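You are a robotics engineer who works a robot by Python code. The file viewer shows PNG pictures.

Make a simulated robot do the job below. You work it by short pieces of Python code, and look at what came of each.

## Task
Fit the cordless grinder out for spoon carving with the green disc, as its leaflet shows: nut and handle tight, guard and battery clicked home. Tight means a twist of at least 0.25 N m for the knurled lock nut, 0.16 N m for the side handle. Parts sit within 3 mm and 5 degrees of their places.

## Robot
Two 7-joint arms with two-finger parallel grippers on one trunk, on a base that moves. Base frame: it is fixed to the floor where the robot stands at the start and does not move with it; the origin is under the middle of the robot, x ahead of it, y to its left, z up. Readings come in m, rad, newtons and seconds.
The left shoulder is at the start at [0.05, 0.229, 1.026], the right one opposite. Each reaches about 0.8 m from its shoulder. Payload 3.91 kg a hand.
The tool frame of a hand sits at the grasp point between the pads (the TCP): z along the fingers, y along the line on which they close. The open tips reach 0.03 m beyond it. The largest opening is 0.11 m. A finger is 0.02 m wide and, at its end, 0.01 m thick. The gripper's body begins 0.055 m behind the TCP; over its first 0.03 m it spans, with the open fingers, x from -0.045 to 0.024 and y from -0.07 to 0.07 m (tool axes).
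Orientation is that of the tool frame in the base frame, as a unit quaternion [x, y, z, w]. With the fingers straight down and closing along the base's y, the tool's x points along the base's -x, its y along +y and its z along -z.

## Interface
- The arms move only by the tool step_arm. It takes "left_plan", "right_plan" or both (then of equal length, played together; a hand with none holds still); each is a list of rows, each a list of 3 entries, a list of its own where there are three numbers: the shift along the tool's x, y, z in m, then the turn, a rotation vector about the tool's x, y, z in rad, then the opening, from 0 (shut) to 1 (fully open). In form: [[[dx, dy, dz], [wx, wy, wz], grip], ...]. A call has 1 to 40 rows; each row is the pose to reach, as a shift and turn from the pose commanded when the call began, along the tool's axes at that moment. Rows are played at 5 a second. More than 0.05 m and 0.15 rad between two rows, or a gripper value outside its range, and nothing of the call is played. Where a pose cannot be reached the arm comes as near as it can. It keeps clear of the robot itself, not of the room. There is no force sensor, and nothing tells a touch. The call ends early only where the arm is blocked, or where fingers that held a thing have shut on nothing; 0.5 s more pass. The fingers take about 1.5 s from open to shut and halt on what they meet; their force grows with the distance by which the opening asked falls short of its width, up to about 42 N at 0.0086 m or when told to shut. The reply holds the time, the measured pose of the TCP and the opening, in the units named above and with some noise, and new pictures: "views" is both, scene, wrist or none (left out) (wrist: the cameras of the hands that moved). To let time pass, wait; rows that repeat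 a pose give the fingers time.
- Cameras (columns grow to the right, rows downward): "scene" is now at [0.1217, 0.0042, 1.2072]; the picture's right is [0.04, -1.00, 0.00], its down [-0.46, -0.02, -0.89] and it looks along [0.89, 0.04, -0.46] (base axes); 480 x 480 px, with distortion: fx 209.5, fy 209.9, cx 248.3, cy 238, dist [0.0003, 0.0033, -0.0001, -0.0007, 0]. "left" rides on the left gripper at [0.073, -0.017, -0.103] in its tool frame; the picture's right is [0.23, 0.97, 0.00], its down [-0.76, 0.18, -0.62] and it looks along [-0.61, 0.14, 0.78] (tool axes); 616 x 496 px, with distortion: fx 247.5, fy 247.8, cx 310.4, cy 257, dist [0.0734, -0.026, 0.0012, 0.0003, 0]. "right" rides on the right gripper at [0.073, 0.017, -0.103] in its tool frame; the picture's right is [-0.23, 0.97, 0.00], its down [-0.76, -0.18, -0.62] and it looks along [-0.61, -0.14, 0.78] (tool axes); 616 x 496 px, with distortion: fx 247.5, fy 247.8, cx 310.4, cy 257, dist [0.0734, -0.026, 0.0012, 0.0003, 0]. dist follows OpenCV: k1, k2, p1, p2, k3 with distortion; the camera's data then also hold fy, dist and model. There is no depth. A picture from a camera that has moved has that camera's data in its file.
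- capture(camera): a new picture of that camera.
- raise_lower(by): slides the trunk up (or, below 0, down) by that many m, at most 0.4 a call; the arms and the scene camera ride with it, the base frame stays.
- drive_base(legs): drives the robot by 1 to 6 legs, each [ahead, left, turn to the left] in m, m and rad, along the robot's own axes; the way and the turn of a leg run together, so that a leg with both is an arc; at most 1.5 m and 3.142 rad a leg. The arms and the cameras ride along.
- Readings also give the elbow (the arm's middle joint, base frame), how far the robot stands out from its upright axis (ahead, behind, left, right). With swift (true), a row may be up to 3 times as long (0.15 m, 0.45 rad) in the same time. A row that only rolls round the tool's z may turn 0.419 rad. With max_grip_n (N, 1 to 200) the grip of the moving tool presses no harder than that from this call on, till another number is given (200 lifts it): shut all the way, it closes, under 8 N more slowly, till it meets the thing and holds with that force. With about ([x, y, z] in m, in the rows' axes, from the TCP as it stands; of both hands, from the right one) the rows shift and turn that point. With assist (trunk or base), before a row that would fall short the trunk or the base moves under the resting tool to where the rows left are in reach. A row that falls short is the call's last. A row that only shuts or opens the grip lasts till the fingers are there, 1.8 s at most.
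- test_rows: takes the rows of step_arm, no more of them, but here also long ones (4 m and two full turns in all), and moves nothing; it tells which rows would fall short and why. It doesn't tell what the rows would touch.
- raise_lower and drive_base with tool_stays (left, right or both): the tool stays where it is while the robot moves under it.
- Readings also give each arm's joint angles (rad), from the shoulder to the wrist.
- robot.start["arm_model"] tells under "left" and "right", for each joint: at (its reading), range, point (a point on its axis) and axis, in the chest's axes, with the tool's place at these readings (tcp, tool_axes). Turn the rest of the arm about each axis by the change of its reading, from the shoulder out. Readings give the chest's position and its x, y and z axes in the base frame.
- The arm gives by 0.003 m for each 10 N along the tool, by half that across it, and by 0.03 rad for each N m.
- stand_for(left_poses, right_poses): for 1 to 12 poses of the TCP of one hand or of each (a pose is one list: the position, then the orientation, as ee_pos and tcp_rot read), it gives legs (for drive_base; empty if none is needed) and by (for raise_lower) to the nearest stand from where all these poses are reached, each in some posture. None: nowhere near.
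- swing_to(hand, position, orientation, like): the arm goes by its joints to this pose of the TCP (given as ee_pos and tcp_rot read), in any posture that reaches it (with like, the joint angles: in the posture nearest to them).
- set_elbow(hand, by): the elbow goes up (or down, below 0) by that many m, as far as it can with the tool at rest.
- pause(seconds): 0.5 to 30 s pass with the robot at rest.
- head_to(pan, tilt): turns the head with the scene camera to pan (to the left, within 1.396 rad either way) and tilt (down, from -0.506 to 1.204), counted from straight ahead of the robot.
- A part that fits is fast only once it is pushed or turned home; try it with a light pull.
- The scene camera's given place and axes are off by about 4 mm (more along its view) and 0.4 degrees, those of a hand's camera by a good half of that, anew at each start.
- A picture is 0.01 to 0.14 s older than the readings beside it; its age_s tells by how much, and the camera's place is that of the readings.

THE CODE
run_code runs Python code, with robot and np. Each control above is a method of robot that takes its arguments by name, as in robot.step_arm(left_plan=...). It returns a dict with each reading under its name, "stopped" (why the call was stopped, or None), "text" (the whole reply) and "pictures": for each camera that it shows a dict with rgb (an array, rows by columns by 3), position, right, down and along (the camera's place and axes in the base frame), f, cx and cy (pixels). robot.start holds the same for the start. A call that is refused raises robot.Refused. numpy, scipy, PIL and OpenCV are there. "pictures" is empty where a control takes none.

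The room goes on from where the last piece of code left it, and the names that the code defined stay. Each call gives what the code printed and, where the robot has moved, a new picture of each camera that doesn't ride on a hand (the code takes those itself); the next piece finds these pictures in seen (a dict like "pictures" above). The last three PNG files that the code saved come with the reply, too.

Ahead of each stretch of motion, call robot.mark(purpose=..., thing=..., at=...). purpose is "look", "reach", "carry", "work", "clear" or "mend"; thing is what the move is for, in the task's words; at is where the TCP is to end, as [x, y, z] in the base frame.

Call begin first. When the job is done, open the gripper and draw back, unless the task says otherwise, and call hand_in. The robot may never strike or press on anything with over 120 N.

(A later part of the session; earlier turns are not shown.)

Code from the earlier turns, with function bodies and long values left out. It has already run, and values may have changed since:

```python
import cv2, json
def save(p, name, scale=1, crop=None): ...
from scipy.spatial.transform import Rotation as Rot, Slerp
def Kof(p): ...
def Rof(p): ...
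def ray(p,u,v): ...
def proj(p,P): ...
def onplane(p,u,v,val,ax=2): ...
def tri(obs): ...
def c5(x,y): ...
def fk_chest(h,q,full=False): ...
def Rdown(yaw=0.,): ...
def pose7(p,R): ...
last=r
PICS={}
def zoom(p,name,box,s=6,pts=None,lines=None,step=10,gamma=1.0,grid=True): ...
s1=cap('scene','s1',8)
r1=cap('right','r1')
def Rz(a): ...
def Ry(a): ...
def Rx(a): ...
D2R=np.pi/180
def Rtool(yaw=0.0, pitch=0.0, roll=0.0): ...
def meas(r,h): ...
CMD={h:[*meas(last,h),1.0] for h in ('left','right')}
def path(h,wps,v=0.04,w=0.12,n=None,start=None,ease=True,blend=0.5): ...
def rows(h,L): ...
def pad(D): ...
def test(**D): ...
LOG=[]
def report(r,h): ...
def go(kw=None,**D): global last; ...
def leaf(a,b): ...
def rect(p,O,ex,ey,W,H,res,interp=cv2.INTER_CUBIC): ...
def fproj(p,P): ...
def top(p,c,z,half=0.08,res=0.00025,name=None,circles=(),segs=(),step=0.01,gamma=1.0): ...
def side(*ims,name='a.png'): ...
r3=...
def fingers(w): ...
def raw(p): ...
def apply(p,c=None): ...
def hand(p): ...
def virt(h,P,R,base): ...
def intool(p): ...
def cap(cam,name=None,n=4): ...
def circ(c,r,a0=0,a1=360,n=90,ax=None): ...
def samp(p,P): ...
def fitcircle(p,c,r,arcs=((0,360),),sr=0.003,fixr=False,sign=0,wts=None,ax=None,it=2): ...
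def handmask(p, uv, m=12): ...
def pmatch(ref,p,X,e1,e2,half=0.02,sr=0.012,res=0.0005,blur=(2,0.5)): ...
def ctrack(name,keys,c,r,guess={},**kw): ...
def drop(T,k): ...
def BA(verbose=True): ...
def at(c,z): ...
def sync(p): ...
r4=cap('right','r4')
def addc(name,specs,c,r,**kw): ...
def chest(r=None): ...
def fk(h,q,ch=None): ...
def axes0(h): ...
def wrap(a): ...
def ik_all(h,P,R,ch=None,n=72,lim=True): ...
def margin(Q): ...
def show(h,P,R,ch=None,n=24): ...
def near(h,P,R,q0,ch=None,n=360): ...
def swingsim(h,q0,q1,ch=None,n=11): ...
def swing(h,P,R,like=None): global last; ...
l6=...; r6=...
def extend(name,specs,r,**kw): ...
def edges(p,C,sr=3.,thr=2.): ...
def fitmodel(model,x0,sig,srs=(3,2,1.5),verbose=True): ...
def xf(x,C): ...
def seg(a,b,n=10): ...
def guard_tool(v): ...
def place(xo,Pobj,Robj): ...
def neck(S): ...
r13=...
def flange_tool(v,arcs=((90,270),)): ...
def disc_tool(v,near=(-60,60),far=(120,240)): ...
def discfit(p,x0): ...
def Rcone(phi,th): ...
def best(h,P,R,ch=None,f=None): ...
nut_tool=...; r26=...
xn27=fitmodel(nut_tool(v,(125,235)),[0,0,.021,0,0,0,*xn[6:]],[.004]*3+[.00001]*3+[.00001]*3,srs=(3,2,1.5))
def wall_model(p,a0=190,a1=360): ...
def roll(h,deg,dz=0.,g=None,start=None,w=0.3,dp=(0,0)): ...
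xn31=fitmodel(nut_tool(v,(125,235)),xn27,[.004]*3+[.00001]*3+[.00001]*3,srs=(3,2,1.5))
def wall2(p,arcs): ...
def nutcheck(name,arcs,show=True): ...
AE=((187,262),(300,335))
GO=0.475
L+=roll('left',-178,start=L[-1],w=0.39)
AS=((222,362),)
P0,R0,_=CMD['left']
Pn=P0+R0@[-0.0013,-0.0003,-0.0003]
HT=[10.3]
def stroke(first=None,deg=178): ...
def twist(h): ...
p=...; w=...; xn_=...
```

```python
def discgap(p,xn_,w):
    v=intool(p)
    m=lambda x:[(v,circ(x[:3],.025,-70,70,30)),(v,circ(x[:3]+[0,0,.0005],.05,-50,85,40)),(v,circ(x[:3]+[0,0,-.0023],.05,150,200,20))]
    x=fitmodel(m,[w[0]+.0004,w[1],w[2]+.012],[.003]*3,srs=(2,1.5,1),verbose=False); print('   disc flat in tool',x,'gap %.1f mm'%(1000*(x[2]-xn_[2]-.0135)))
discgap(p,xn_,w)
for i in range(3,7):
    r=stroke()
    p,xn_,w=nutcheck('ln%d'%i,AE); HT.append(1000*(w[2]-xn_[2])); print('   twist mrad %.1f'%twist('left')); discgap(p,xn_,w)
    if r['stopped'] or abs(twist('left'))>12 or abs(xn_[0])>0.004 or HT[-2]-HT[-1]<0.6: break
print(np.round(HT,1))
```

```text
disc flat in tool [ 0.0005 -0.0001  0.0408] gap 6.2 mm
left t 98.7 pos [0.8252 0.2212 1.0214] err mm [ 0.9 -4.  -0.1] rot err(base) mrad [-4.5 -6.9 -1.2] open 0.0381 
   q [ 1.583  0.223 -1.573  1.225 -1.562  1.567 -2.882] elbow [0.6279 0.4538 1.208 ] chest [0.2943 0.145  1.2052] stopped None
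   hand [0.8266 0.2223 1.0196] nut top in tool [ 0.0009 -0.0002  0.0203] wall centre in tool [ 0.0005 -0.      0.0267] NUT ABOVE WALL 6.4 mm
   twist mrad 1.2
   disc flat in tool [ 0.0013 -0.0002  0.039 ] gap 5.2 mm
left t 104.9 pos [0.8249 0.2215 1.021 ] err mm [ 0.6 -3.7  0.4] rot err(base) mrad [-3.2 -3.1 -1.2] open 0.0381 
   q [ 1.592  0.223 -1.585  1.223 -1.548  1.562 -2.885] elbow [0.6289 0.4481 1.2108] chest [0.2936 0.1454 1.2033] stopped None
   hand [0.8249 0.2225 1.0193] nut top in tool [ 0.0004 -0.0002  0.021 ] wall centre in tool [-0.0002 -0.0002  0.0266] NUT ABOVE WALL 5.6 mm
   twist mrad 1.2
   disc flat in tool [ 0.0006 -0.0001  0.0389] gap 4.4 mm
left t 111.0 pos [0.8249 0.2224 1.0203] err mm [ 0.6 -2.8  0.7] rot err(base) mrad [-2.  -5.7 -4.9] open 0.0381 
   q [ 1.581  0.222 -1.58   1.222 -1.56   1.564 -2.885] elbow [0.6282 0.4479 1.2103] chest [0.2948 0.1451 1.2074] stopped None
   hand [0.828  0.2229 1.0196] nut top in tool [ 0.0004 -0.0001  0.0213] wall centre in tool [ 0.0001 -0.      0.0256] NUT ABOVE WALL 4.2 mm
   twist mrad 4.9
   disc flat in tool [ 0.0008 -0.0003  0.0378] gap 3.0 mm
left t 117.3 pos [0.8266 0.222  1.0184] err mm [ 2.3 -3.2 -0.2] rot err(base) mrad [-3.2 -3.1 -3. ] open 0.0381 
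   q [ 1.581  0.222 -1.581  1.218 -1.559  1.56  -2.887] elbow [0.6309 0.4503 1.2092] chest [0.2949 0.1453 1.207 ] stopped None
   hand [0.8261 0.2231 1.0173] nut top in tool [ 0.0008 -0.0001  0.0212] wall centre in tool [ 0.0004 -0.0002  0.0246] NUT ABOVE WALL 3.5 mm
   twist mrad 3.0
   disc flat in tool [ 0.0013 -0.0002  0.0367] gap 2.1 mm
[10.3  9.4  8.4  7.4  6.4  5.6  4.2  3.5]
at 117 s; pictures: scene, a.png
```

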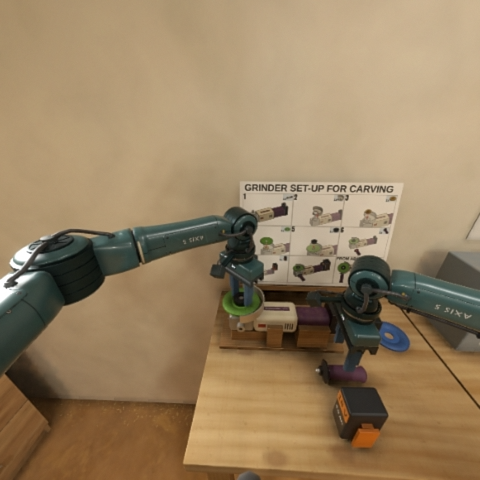

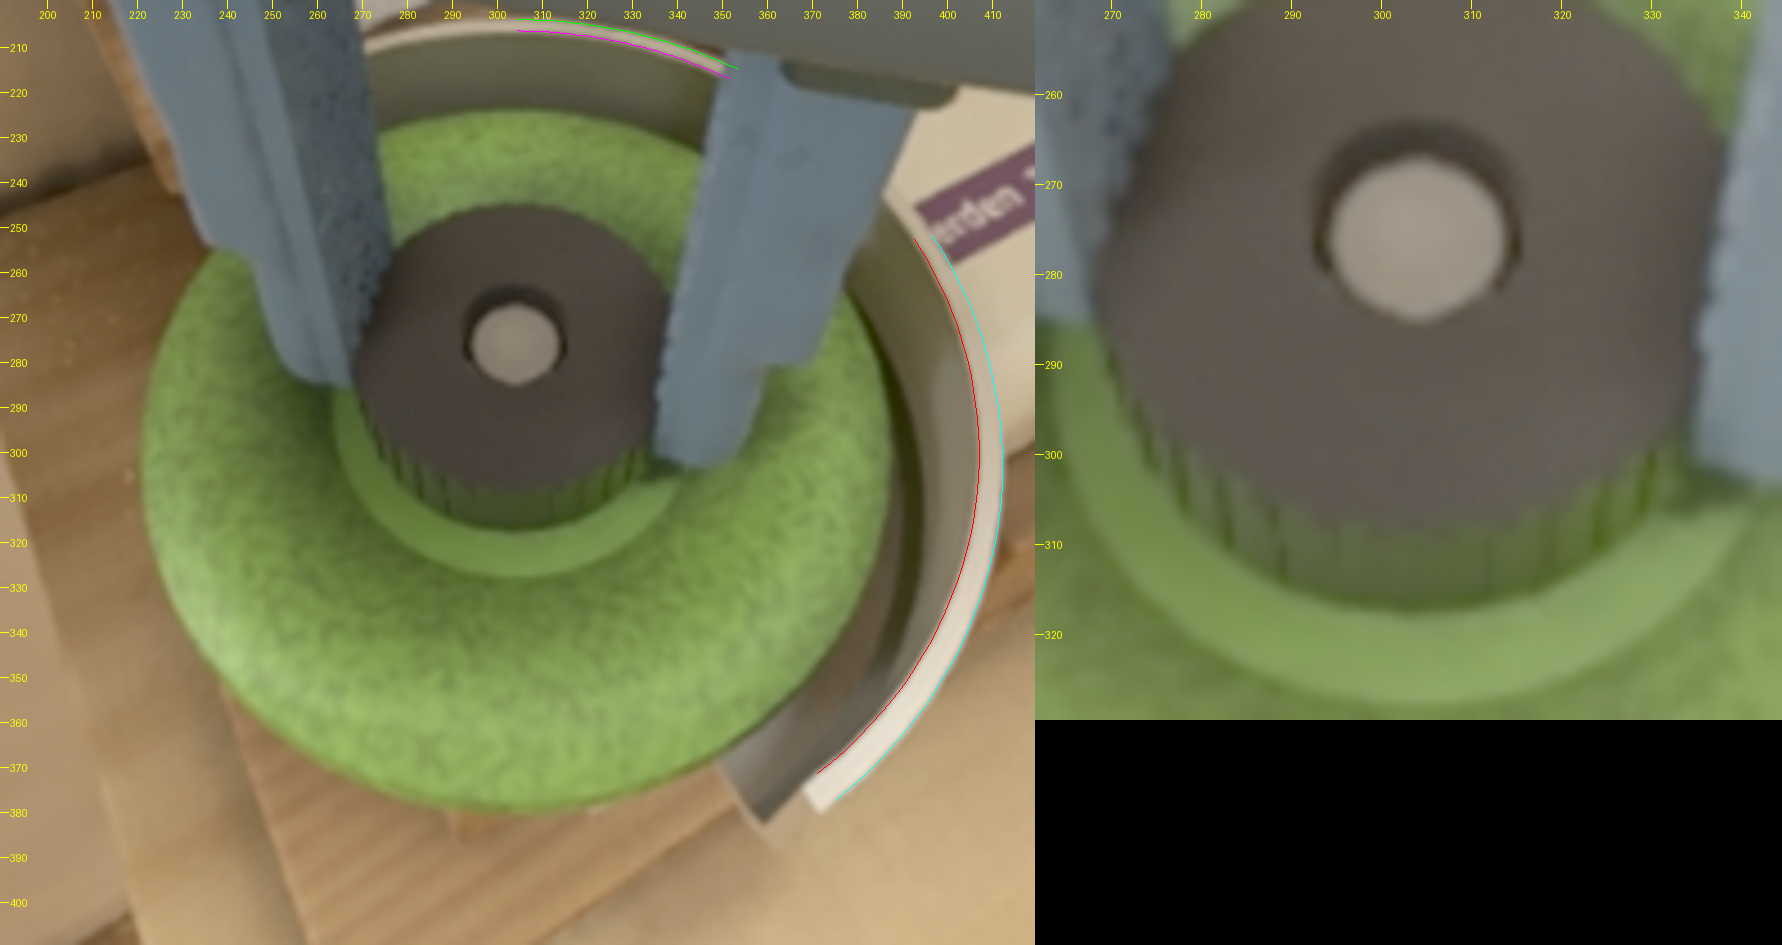

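```python
GO=0.455
r=stroke()
p,xn_,w=nutcheck('ln7',AE); HT.append(1000*(w[2]-xn_[2])); print('   twist mrad %.1f'%twist('left')); discgap(p,xn_,w)
if abs(twist('left'))<8 and HT[-2]-HT[-1]>0.6:
    r=stroke(deg=88); print('   twist mrad %.1f'%twist('left'))
    p,xn_,w=nutcheck('ln8',((187,300),)); discgap(p,xn_,w)
```

```text
left t 123.4 pos [0.8244 0.2245 1.017 ] err mm [ 0.1 -0.7 -0.6] rot err(base) mrad [0.7 1.9 9.6] open 0.0383 
   q [ 1.588  0.22  -1.583  1.216 -1.553  1.571 -2.875] elbow [0.6285 0.45   1.2104] chest [0.2931 0.1451 1.2032] stopped None
   hand [0.8267 0.2238 1.0163] nut top in tool [ 0.0059 -0.0012  0.0105] wall centre in tool [ 0.0062 -0.0006  0.0227] NUT ABOVE WALL 12.2 mm
   twist mrad -9.6
   disc flat in tool [ 0.0067 -0.0008  0.0343] gap 10.3 mm
at 123 s; pictures: scene, a.png
```

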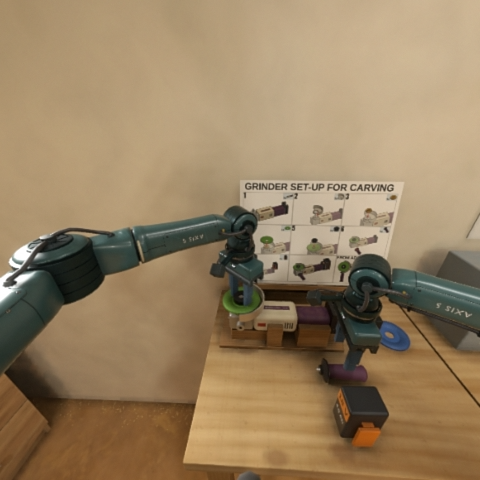

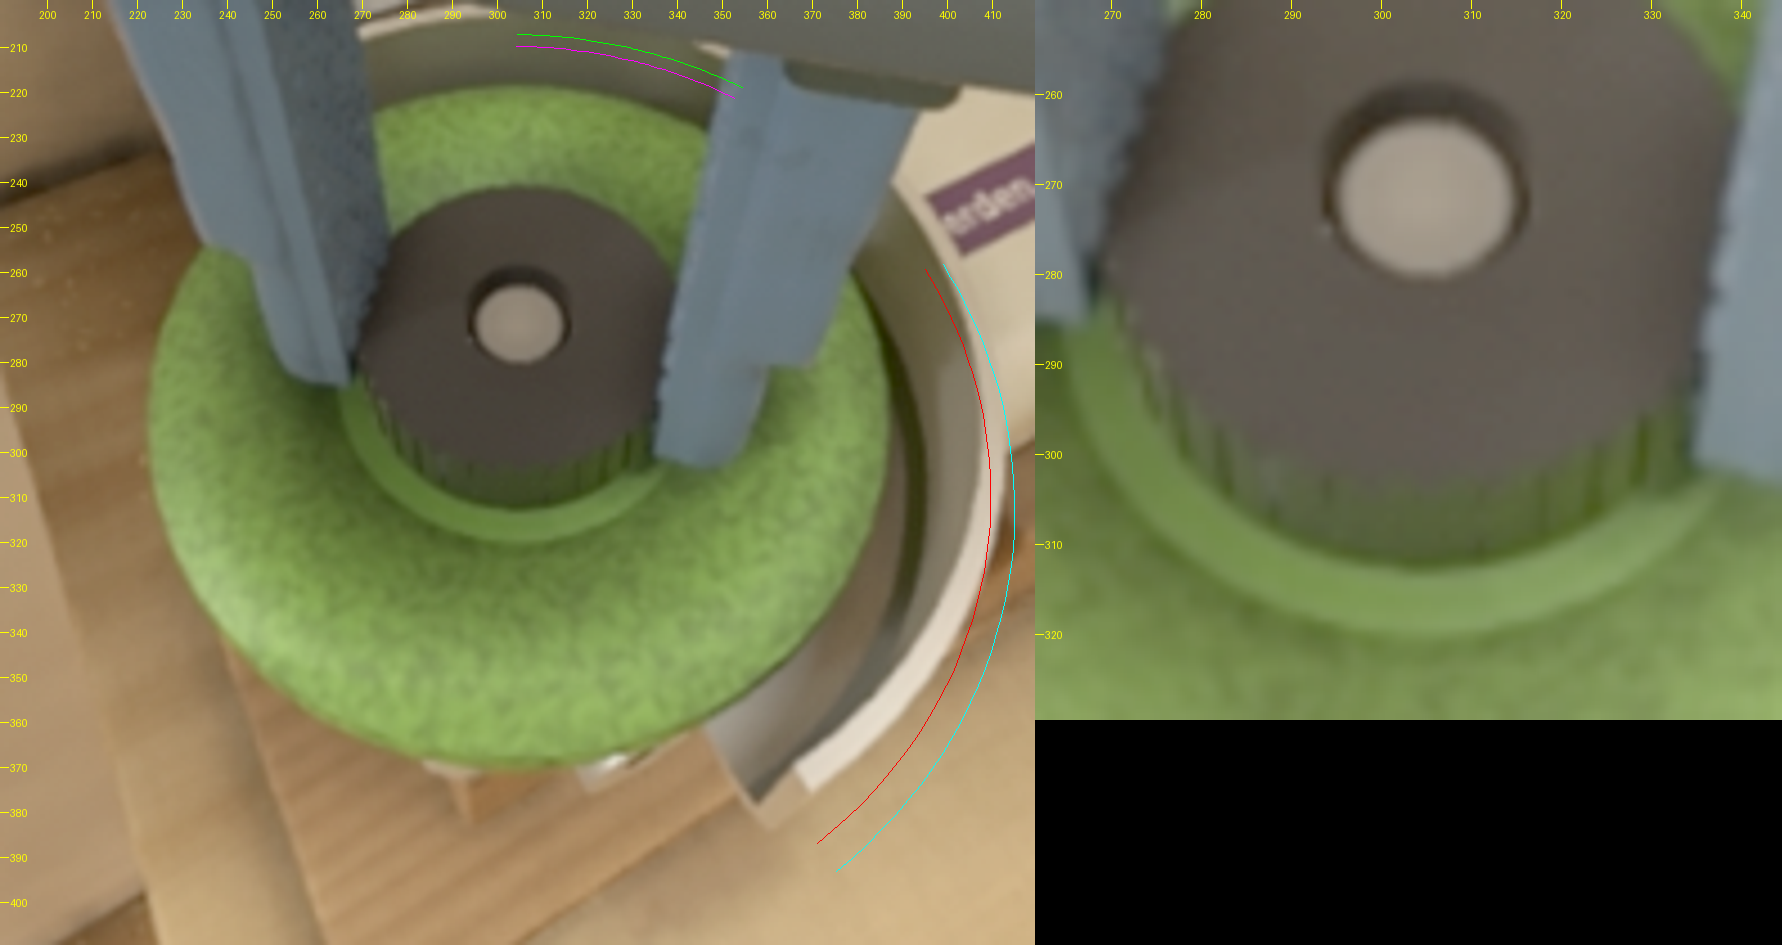

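```python
xn31[:3]=[-0.0015,-0.0006,0.020]
p,xn_,w=nutcheck('ln7',((187,262),(335,350))); discgap(p,xn_,w)
print([ (r['left_joint angles'][6]) for r in LOG[-8:]])
side(zoom(PICS['ln6'],None,(255,235,355,335),8,gamma=.5),zoom(p,None,(255,235,355,335),8,gamma=.5),name='b.png')
```

```text
hand [0.8267 0.2238 1.0163] nut top in tool [-0.0016 -0.0002  0.0202] wall centre in tool [-0.0021 -0.0002  0.0235] NUT ABOVE WALL 3.3 mm
   disc flat in tool [-0.0025  0.0003  0.035 ] gap 1.3 mm
[-2.883, -2.89, -2.889, -2.882, -2.885, -2.885, -2.887, -2.875]
at 123 s; pictures: a.png, b.png
```

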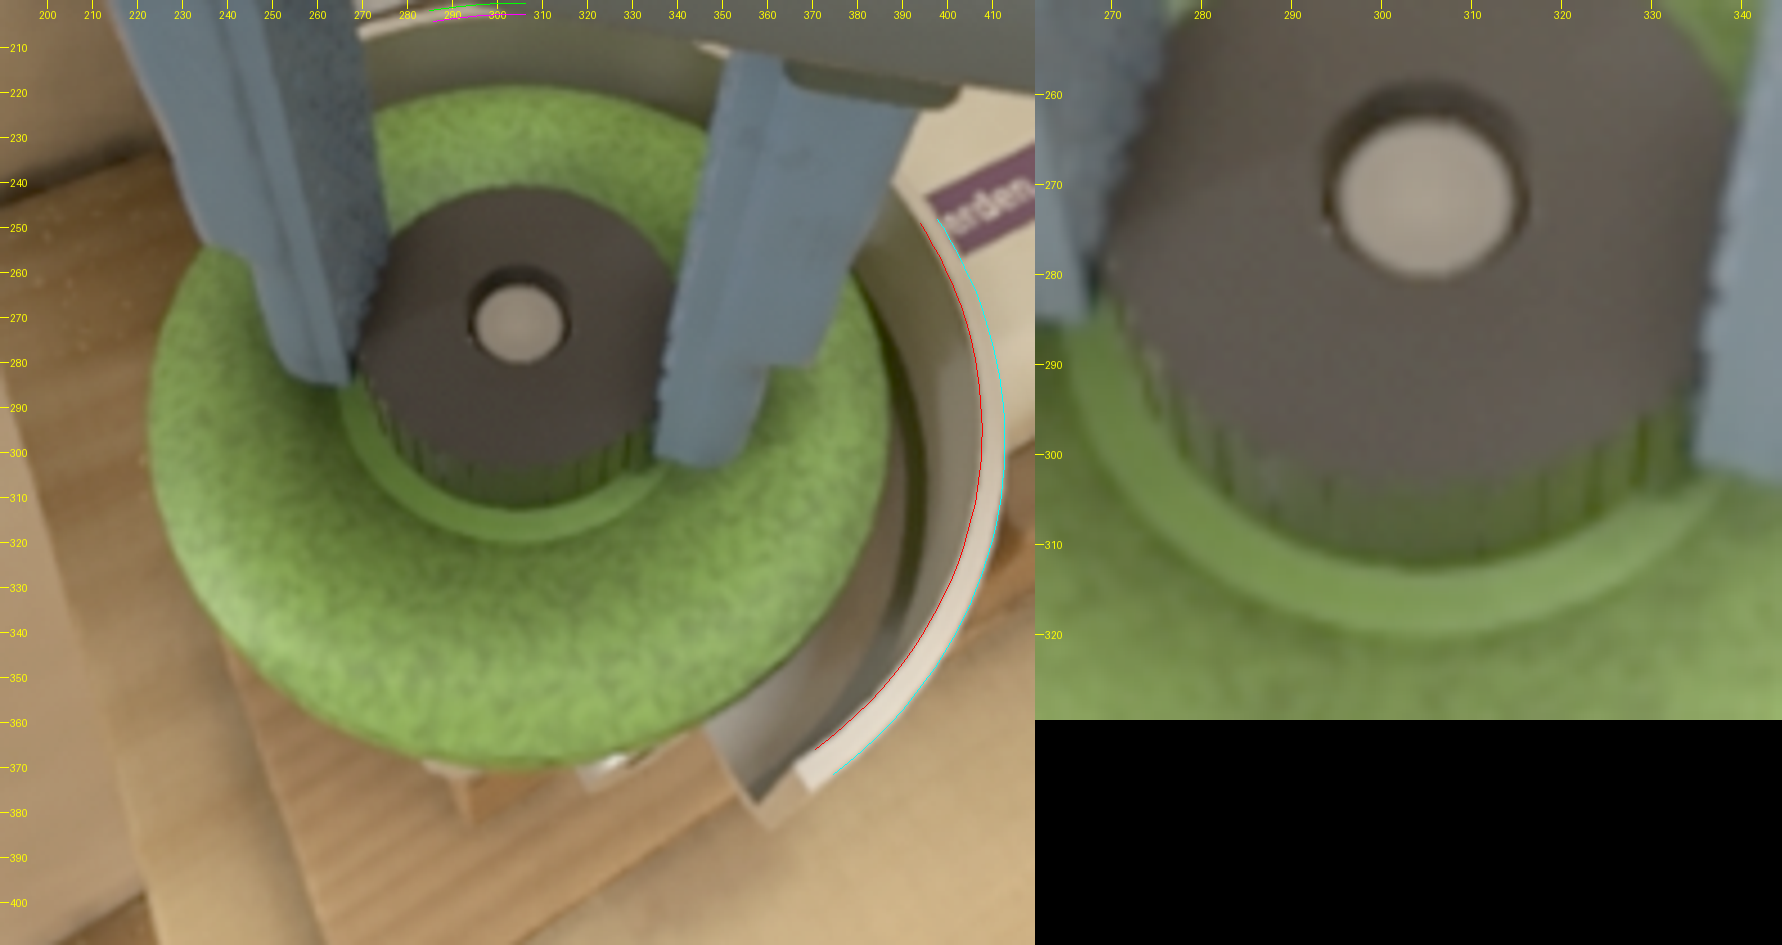

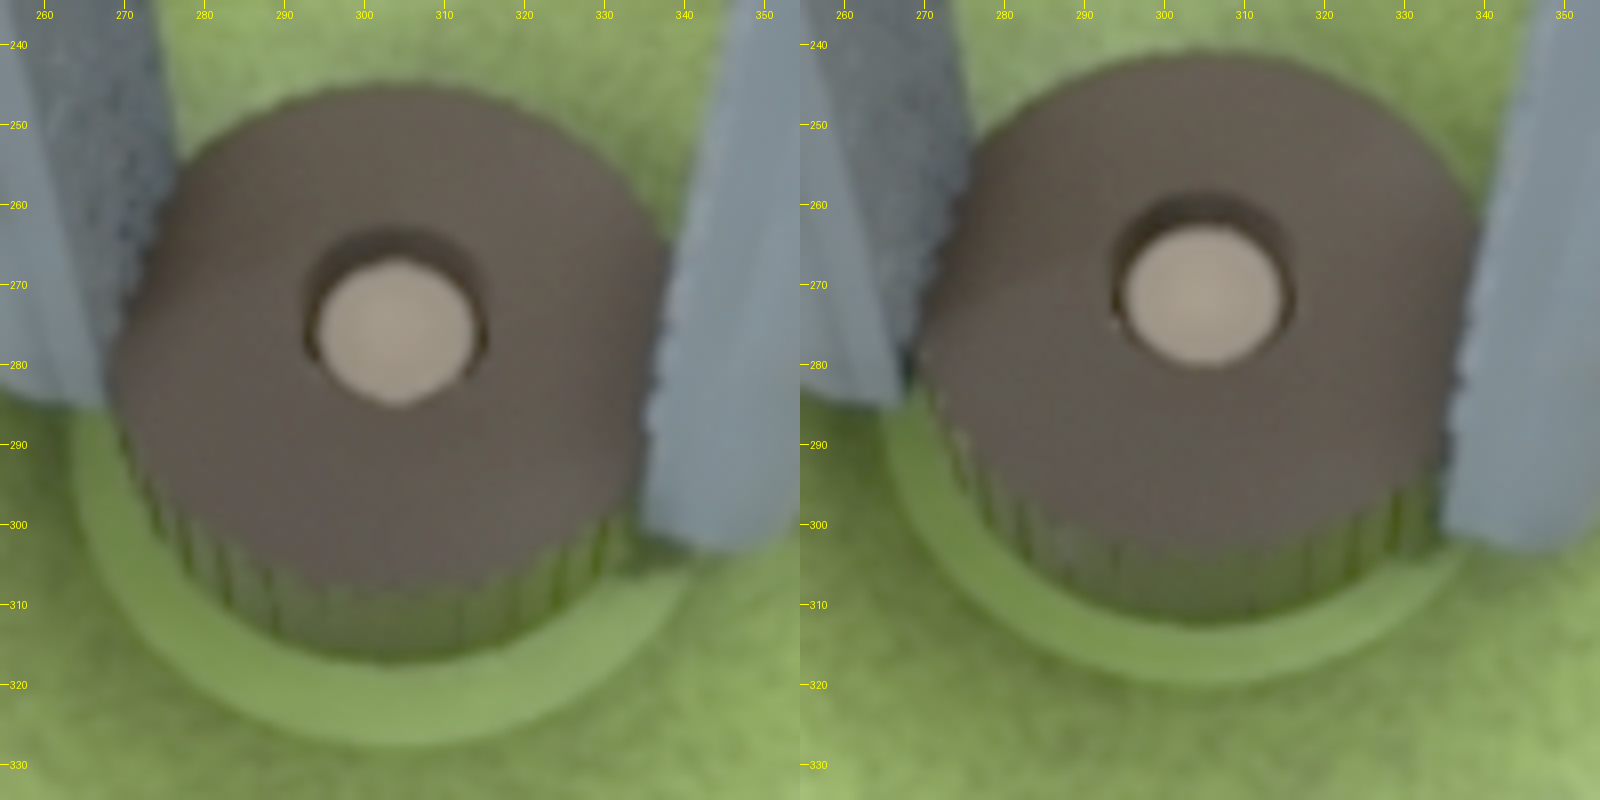

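```python
def polar(p,c,r0=.029,r1=.044,zoff=-0.004):
    v=intool(p); a=np.arange(0,360,.5)*D2R; rr=np.arange(r0,r1,.0004)
    P=np.array(c)+np.stack([rr[:,None]*np.cos(a),rr[:,None]*np.sin(a),np.full((len(rr),len(a)),zoff)],-1)
    S=samp(v,P); m=(S[...,1]>S[...,2]*1.5)&(S[...,1]>S[...,0]*1.1); m=cv2.erode(m.astype(np.uint8),np.ones((5,15)))>0
    g=np.log(S[...,1]+5).astype(np.float32); g=cv2.GaussianBlur(g,(0,0),1)-cv2.GaussianBlur(g,(0,0),5)
    return g*m,m
def rotof(A,B):
    (a,ma),(b,mb)=A,B; best_=[]
    for dr in range(-2,3):
        for k in range(720):
            bb=np.roll(b,(-dr,-k),(0,1)); m=ma&np.roll(mb,(-dr,-k),(0,1))
            best_.append(((a*bb)[m].sum()/np.sqrt((a[m]**2).sum()*(bb[m]**2).sum()),k*.5,dr))
    best_.sort(reverse=True); return np.round(best_[:4],2).tolist()
A5=polar(PICS['ln5'],[0.0008,-0.0003,0.0378]); A6=polar(PICS['ln6'],[0.0013,-0.0002,0.0367]); A7=polar(PICS['ln7'],[-0.0025,0.0003,0.035])
print(rotof(A5,A6)); print(rotof(A6,A7))
for k,c in (('ln3',.0203),('ln4',.021),('ln5',.0213),('ln6',.0212),('ln7',.0202)):
    v=intool(PICS[k]); x=fitmodel(nut_tool(v,(125,235)),[-.0016 if k=='ln7' else .0006,0,c,*xn27[3:]],[.004]*3+[.00001]*6,srs=(2,1.5,1),verbose=False)
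    d0={'ln3':.008,'ln4':.007,'ln5':.006,'ln6':.005,'ln7':.0045}[k]
    y=fitmodel(lambda y:[(v,circ(x[:3]+[0,y[1],y[0]],.00555,100,260,20))],[d0,0],[.003,.001],srs=(2,1.5,1),verbose=False); print(k,x[:3],'spindle below nut top',np.round(y*1000,2))
```

```text
[[0.94, 0.0, 0.0], [0.9, 0.5, 0.0], [0.9, 359.5, 0.0], [0.82, 0.0, -1.0]]
[[0.44, 263.5, 0.0], [0.44, 264.0, 0.0], [0.42, 263.0, 0.0], [0.41, 264.5, 0.0]]
ln3 [ 0.0009 -0.0002  0.0204] spindle below nut top [6.   0.06]
ln4 [ 0.0004 -0.0002  0.021 ] spindle below nut top [4.86 0.02]
ln5 [ 0.0004 -0.0001  0.0213] spindle below nut top [ 3.89 -0.03]
ln6 [ 0.0009 -0.0001  0.0211] spindle below nut top [ 2.91 -0.03]
ln7 [-0.0016 -0.0002  0.0202] spindle below nut top [2.81 0.06]
at 123 s; pictures: none, as the robot has not moved
```

```python
def springback(pa,pb,mask=None):
    """turn of the hand between two pictures, from features of the room (tool axes, mrad)"""
    a=cv2.cvtColor(pa['rgb'],cv2.COLOR_RGB2GRAY); b=cv2.cvtColor(pb['rgb'],cv2.COLOR_RGB2GRAY)
    if mask is None:
        mask=np.zeros_like(a); mask[245:,:]=255; mask[:325,205:400]=0
    f=cv2.goodFeaturesToTrack(a,300,0.01,6,mask=mask); g,st,er=cv2.calcOpticalFlowPyrLK(a,b,f,None,winSize=(15,15),maxLevel=2); f2,_,_=cv2.calcOpticalFlowPyrLK(b,a,g,None,winSize=(15,15),maxLevel=2)
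    ok=(st[:,0]==1)&(np.linalg.norm(f2-f,axis=2)[:,0]<0.15); return f[ok,0],g[ok,0]
def yawback(pa,pb,z):
    m=np.zeros(pa['rgb'].shape[:2],np.uint8); m[325:385,235:385]=255; m[232:262,400:470]=255; m[262:380,390:415]=255
    f,g=springback(pa,pb,m); v=intool(pa)
    zz=[z+0.022 if (u>400 and w<262) else (z-0.012 if u>388 else z-0.003) for u,w in f]
    A=np.array([onplane(v,*q,k)[:2] for q,k in zip(f,zz)]); B=np.array([onplane(v,*q,k)[:2] for q,k in zip(g,zz)])
    M,inl=cv2.estimateAffinePartial2D(A*1000,B*1000,ransacReprojThreshold=0.25); return round(-1000*np.arctan2(M[1,0],M[0,0]),1),int(inl.sum()),len(A)
P0,R0,_=CMD['left']
go(left=[(P0,R0,GO)])
l34=cap('left','l34'); print('spring-back mrad',yawback(PICS['ln7'],l34,.035),'twist',twist('left'))
L=[(P0+[0,0,0.002],R0,GO)]; L+=roll('left',-35,start=L[-1]); L.append((L[-1][0],L[-1][1],0.0)); L+=roll('left',30,start=L[-1],w=0.12)
go(dict(max_grip_n=34),left=L); print('twist',twist('left'))
xn31[:3]=[0,-0.0002,0.022]
l35,xn_,w=nutcheck('l35',((187,262),(335,350))); discgap(l35,xn_,w)
```

```text
left t 124.0 pos [0.8252 0.223  1.0195] err mm [ 0.9 -2.2  1.9] rot err(base) mrad [ 3.8 -1.3  1.4] open 0.0495 
   q [ 1.59   0.218 -1.583  1.213 -1.553  1.573 -2.887] elbow [0.6284 0.4493 1.208 ] chest [0.2932 0.145  1.2032] stopped None
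spring-back mrad (np.float64(7.7), 34, 59) twist -1.387497088003766
left t 127.5 pos [0.8255 0.2248 1.0193] err mm [ 1.2 -0.4 -0.3] rot err(base) mrad [ 2.5  1.3 -8.1] open 0.0382 
   q [ 1.588  0.22  -1.587  1.218 -1.553  1.567 -2.806] elbow [0.6265 0.4467 1.2126] chest [0.293  0.1457 1.2064] stopped None
twist 8.103915335598803
   hand [0.8258 0.2241 1.0181] nut top in tool [-0.0017 -0.0002  0.0224] wall centre in tool [-0.002  -0.0001  0.0257] NUT ABOVE WALL 3.3 mm
   disc flat in tool [-0.0025  0.0002  0.0374] gap 1.5 mm
at 128 s; pictures: scene, a.png
```

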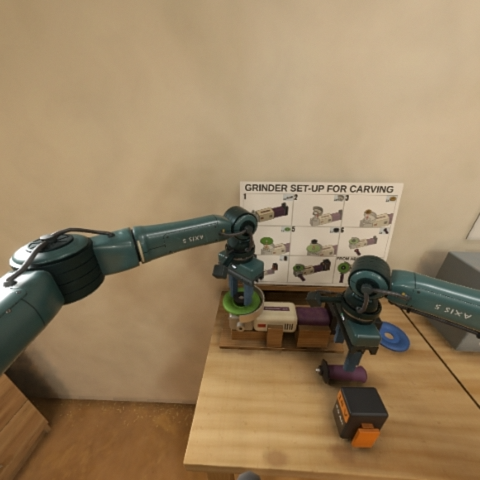

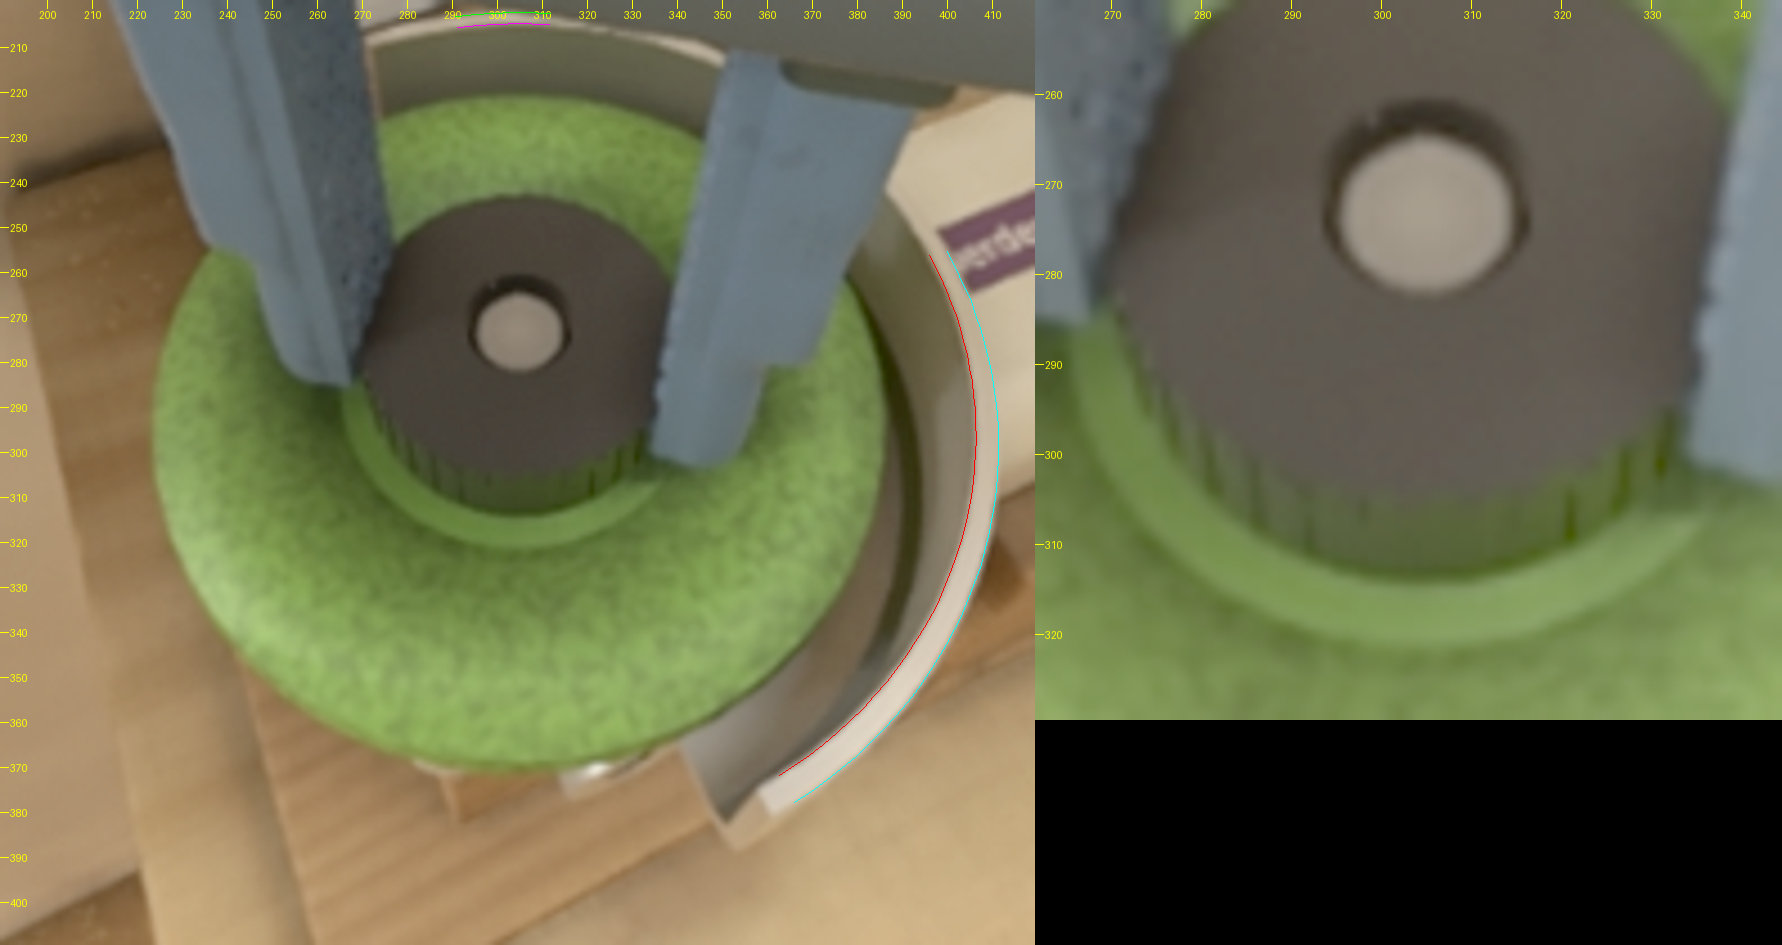

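```python
A35=polar(l35,[-0.0025,0.0002,0.0374]); print('disc turn seen in the hand (5 = still)',rotof(A7,A35))
go(dict(max_grip_n=200),left=roll('left',4.5,w=0.04)); print('twist',twist('left'))
l36,xn_,w=nutcheck('l36',((187,262),(335,350))); print('hand really turned, mrad (asked 78.5)',yawback(l35,l36,.037))
side(zoom(l35,None,(255,235,355,335),8,gamma=.5),zoom(l36,None,(255,235,355,335),8,gamma=.5),name='b.png')
```

```text
disc turn seen in the hand (5 = still) [[0.92, 4.0, 0.0], [0.88, 4.5, 0.0], [0.87, 3.5, 0.0], [0.78, 4.0, -1.0]]
left t 128.2 pos [0.8256 0.2252 1.0194] err mm [ 1.3  0.  -0.2] rot err(base) mrad [ 3.2  3.1 28.1] open 0.0379 
   q [ 1.587  0.222 -1.587  1.216 -1.553  1.569 -2.85 ] elbow [0.6275 0.4511 1.2079] chest [0.2931 0.1454 1.2064] stopped None
twist -28.080099948078168
   hand [0.8267 0.2242 1.0184] nut top in tool [-0.0023 -0.0002  0.0223] wall centre in tool [-0.0028 -0.0001  0.0258] NUT ABOVE WALL 3.5 mm
hand really turned, mrad (asked 78.5) (np.float64(38.6), 44, 84)
at 128 s; pictures: scene, a.png, b.png
```

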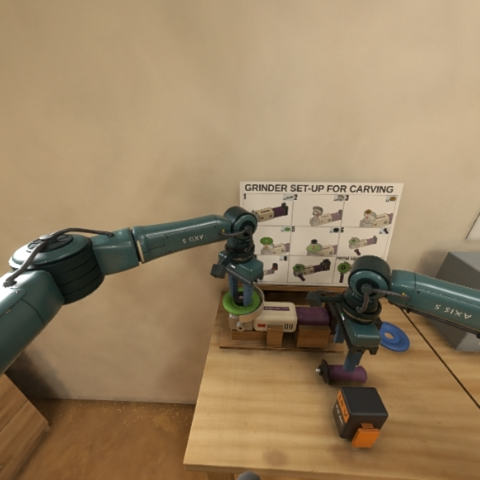

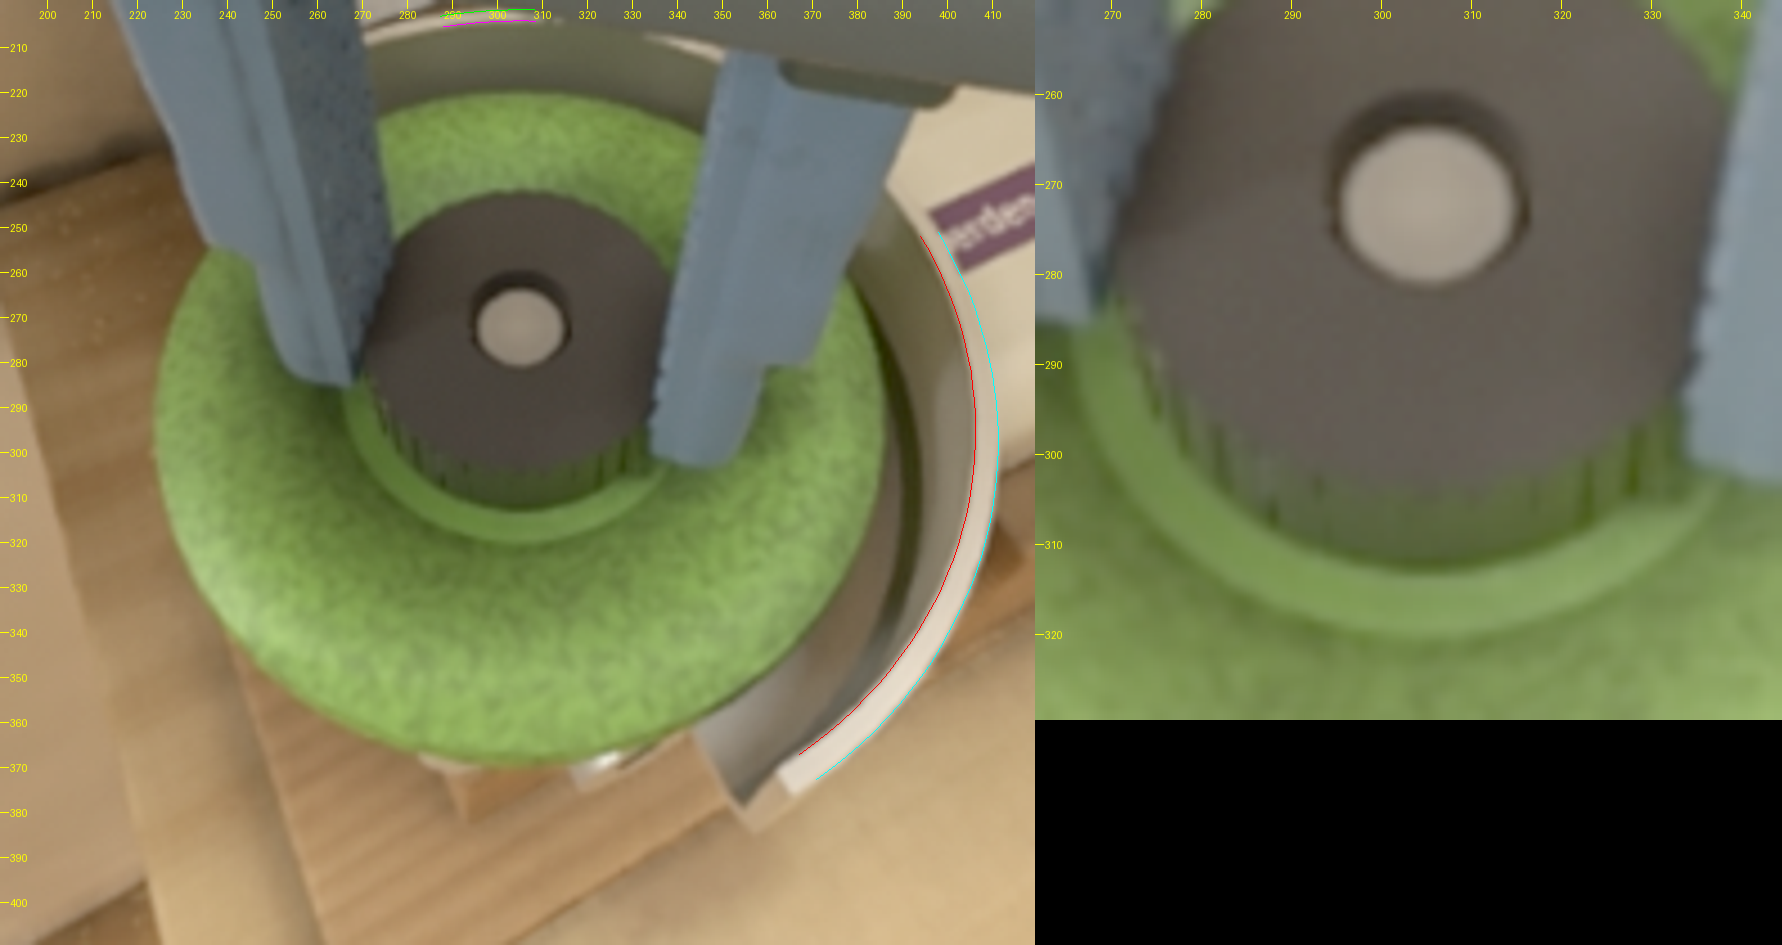

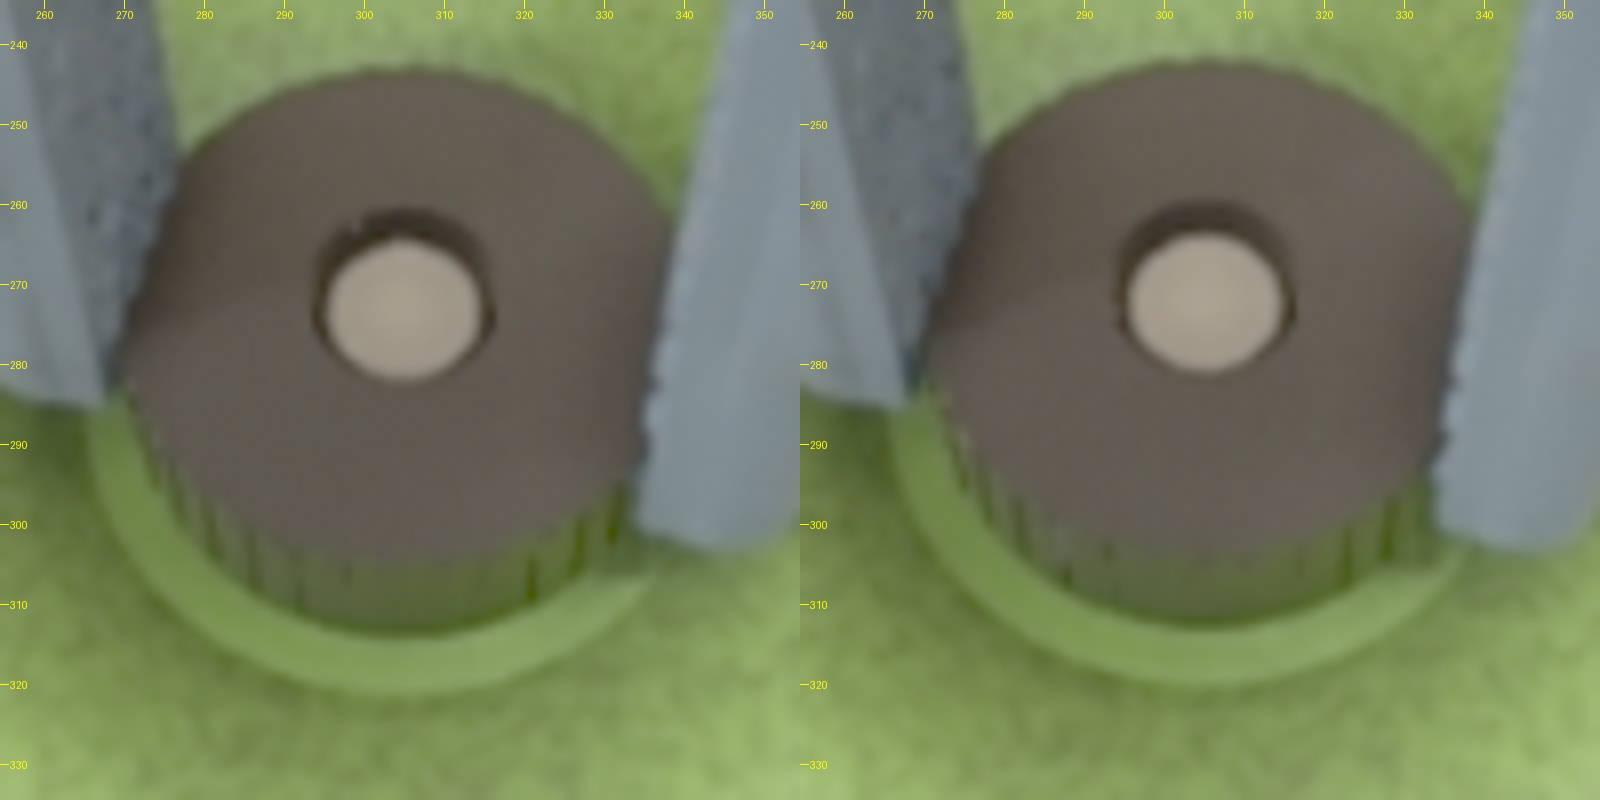

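```python
print('tip',tri([(r26,323,396),(r13,495,454.5),(l6,506.5,472.8),(r3,33.3,325),(r6,106.3,381)]))
print('end',tri([(r4,165,240.5),(r6,205,328.5),(r1,321.3,319),(s1,365,374)]))
def frame_from_axis(a,up=(0,0,1.)):
    a=np.array(a,float)/np.linalg.norm(a); e1=np.cross(up,a); e1/=np.linalg.norm(e1); return a,e1,np.cross(a,e1)
def sil(p,T,a,ss,rs,sgn):
    """silhouette of a body of revolution; s runs from the tip T back along -a"""
    C=T-np.outer(ss,a); d=p['position']-C; d=d-np.outer(d@a,a); D=np.linalg.norm(d,axis=1)[:,None]; d=d/D; n=np.cross(a,d); k=(rs[:,None]/D)
    return C+rs[:,None]*(k*d+sgn*np.sqrt(1-k*k)*n)
PROF=np.array([[0,3],[1,4],[10,4],[10.01,10],[17,10],[22,26],[25,26],[30,13.5],[65,15],[110,13.5],[120,16.5],[126,12]])/1000
def handle_lines(p,T,a,prof=None):
    prof=PROF if prof is None else prof
    a,e1,e2=frame_from_axis(a,(0,0,1.) if abs(a[2])<.9 else (1.,0,0))
    return [sil(p,T,a,prof[:,0],prof[:,1],1),sil(p,T,a,prof[:,0],prof[:,1],-1)]+[circ(T-a*prof[i,0],prof[i,1],ax=(e1,e2)) for i in (0,2,7,10,11)]
HT0=np.array([0.7313,0.0298,0.877]); HE0=np.array([0.7385,-0.096,0.8665]); ha=(HT0-HE0)/np.linalg.norm(HT0-HE0)
side(zoom(r26,None,(260,240,360,410),6,lines=handle_lines(r26,HT0,ha)),zoom(r6,None,(95,305,220,400),8,lines=handle_lines(r6,HT0,ha)))
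side(zoom(r3,None,(25,275,215,365),5,lines=handle_lines(r3,HT0,ha)),zoom(r4,None,(0,205,190,290),4.5,lines=handle_lines(r4,HT0,ha)),name='b.png')
```

```text
tip (array([0.7315, 0.0293, 0.8764]), [array([-0.3,  2.9]), array([0.1, 1.8]), array([1.9, 0.8]), array([ 3.4, -0.4]), array([-0.2, -1.1])])
end (array([ 0.739 , -0.0892,  0.8686]), [array([-2.6, -1.3]), array([ 1.8, -0.8]), array([-0.2,  0.3]), array([-0.4,  0. ])])
at 128 s; pictures: a.png, b.png
```

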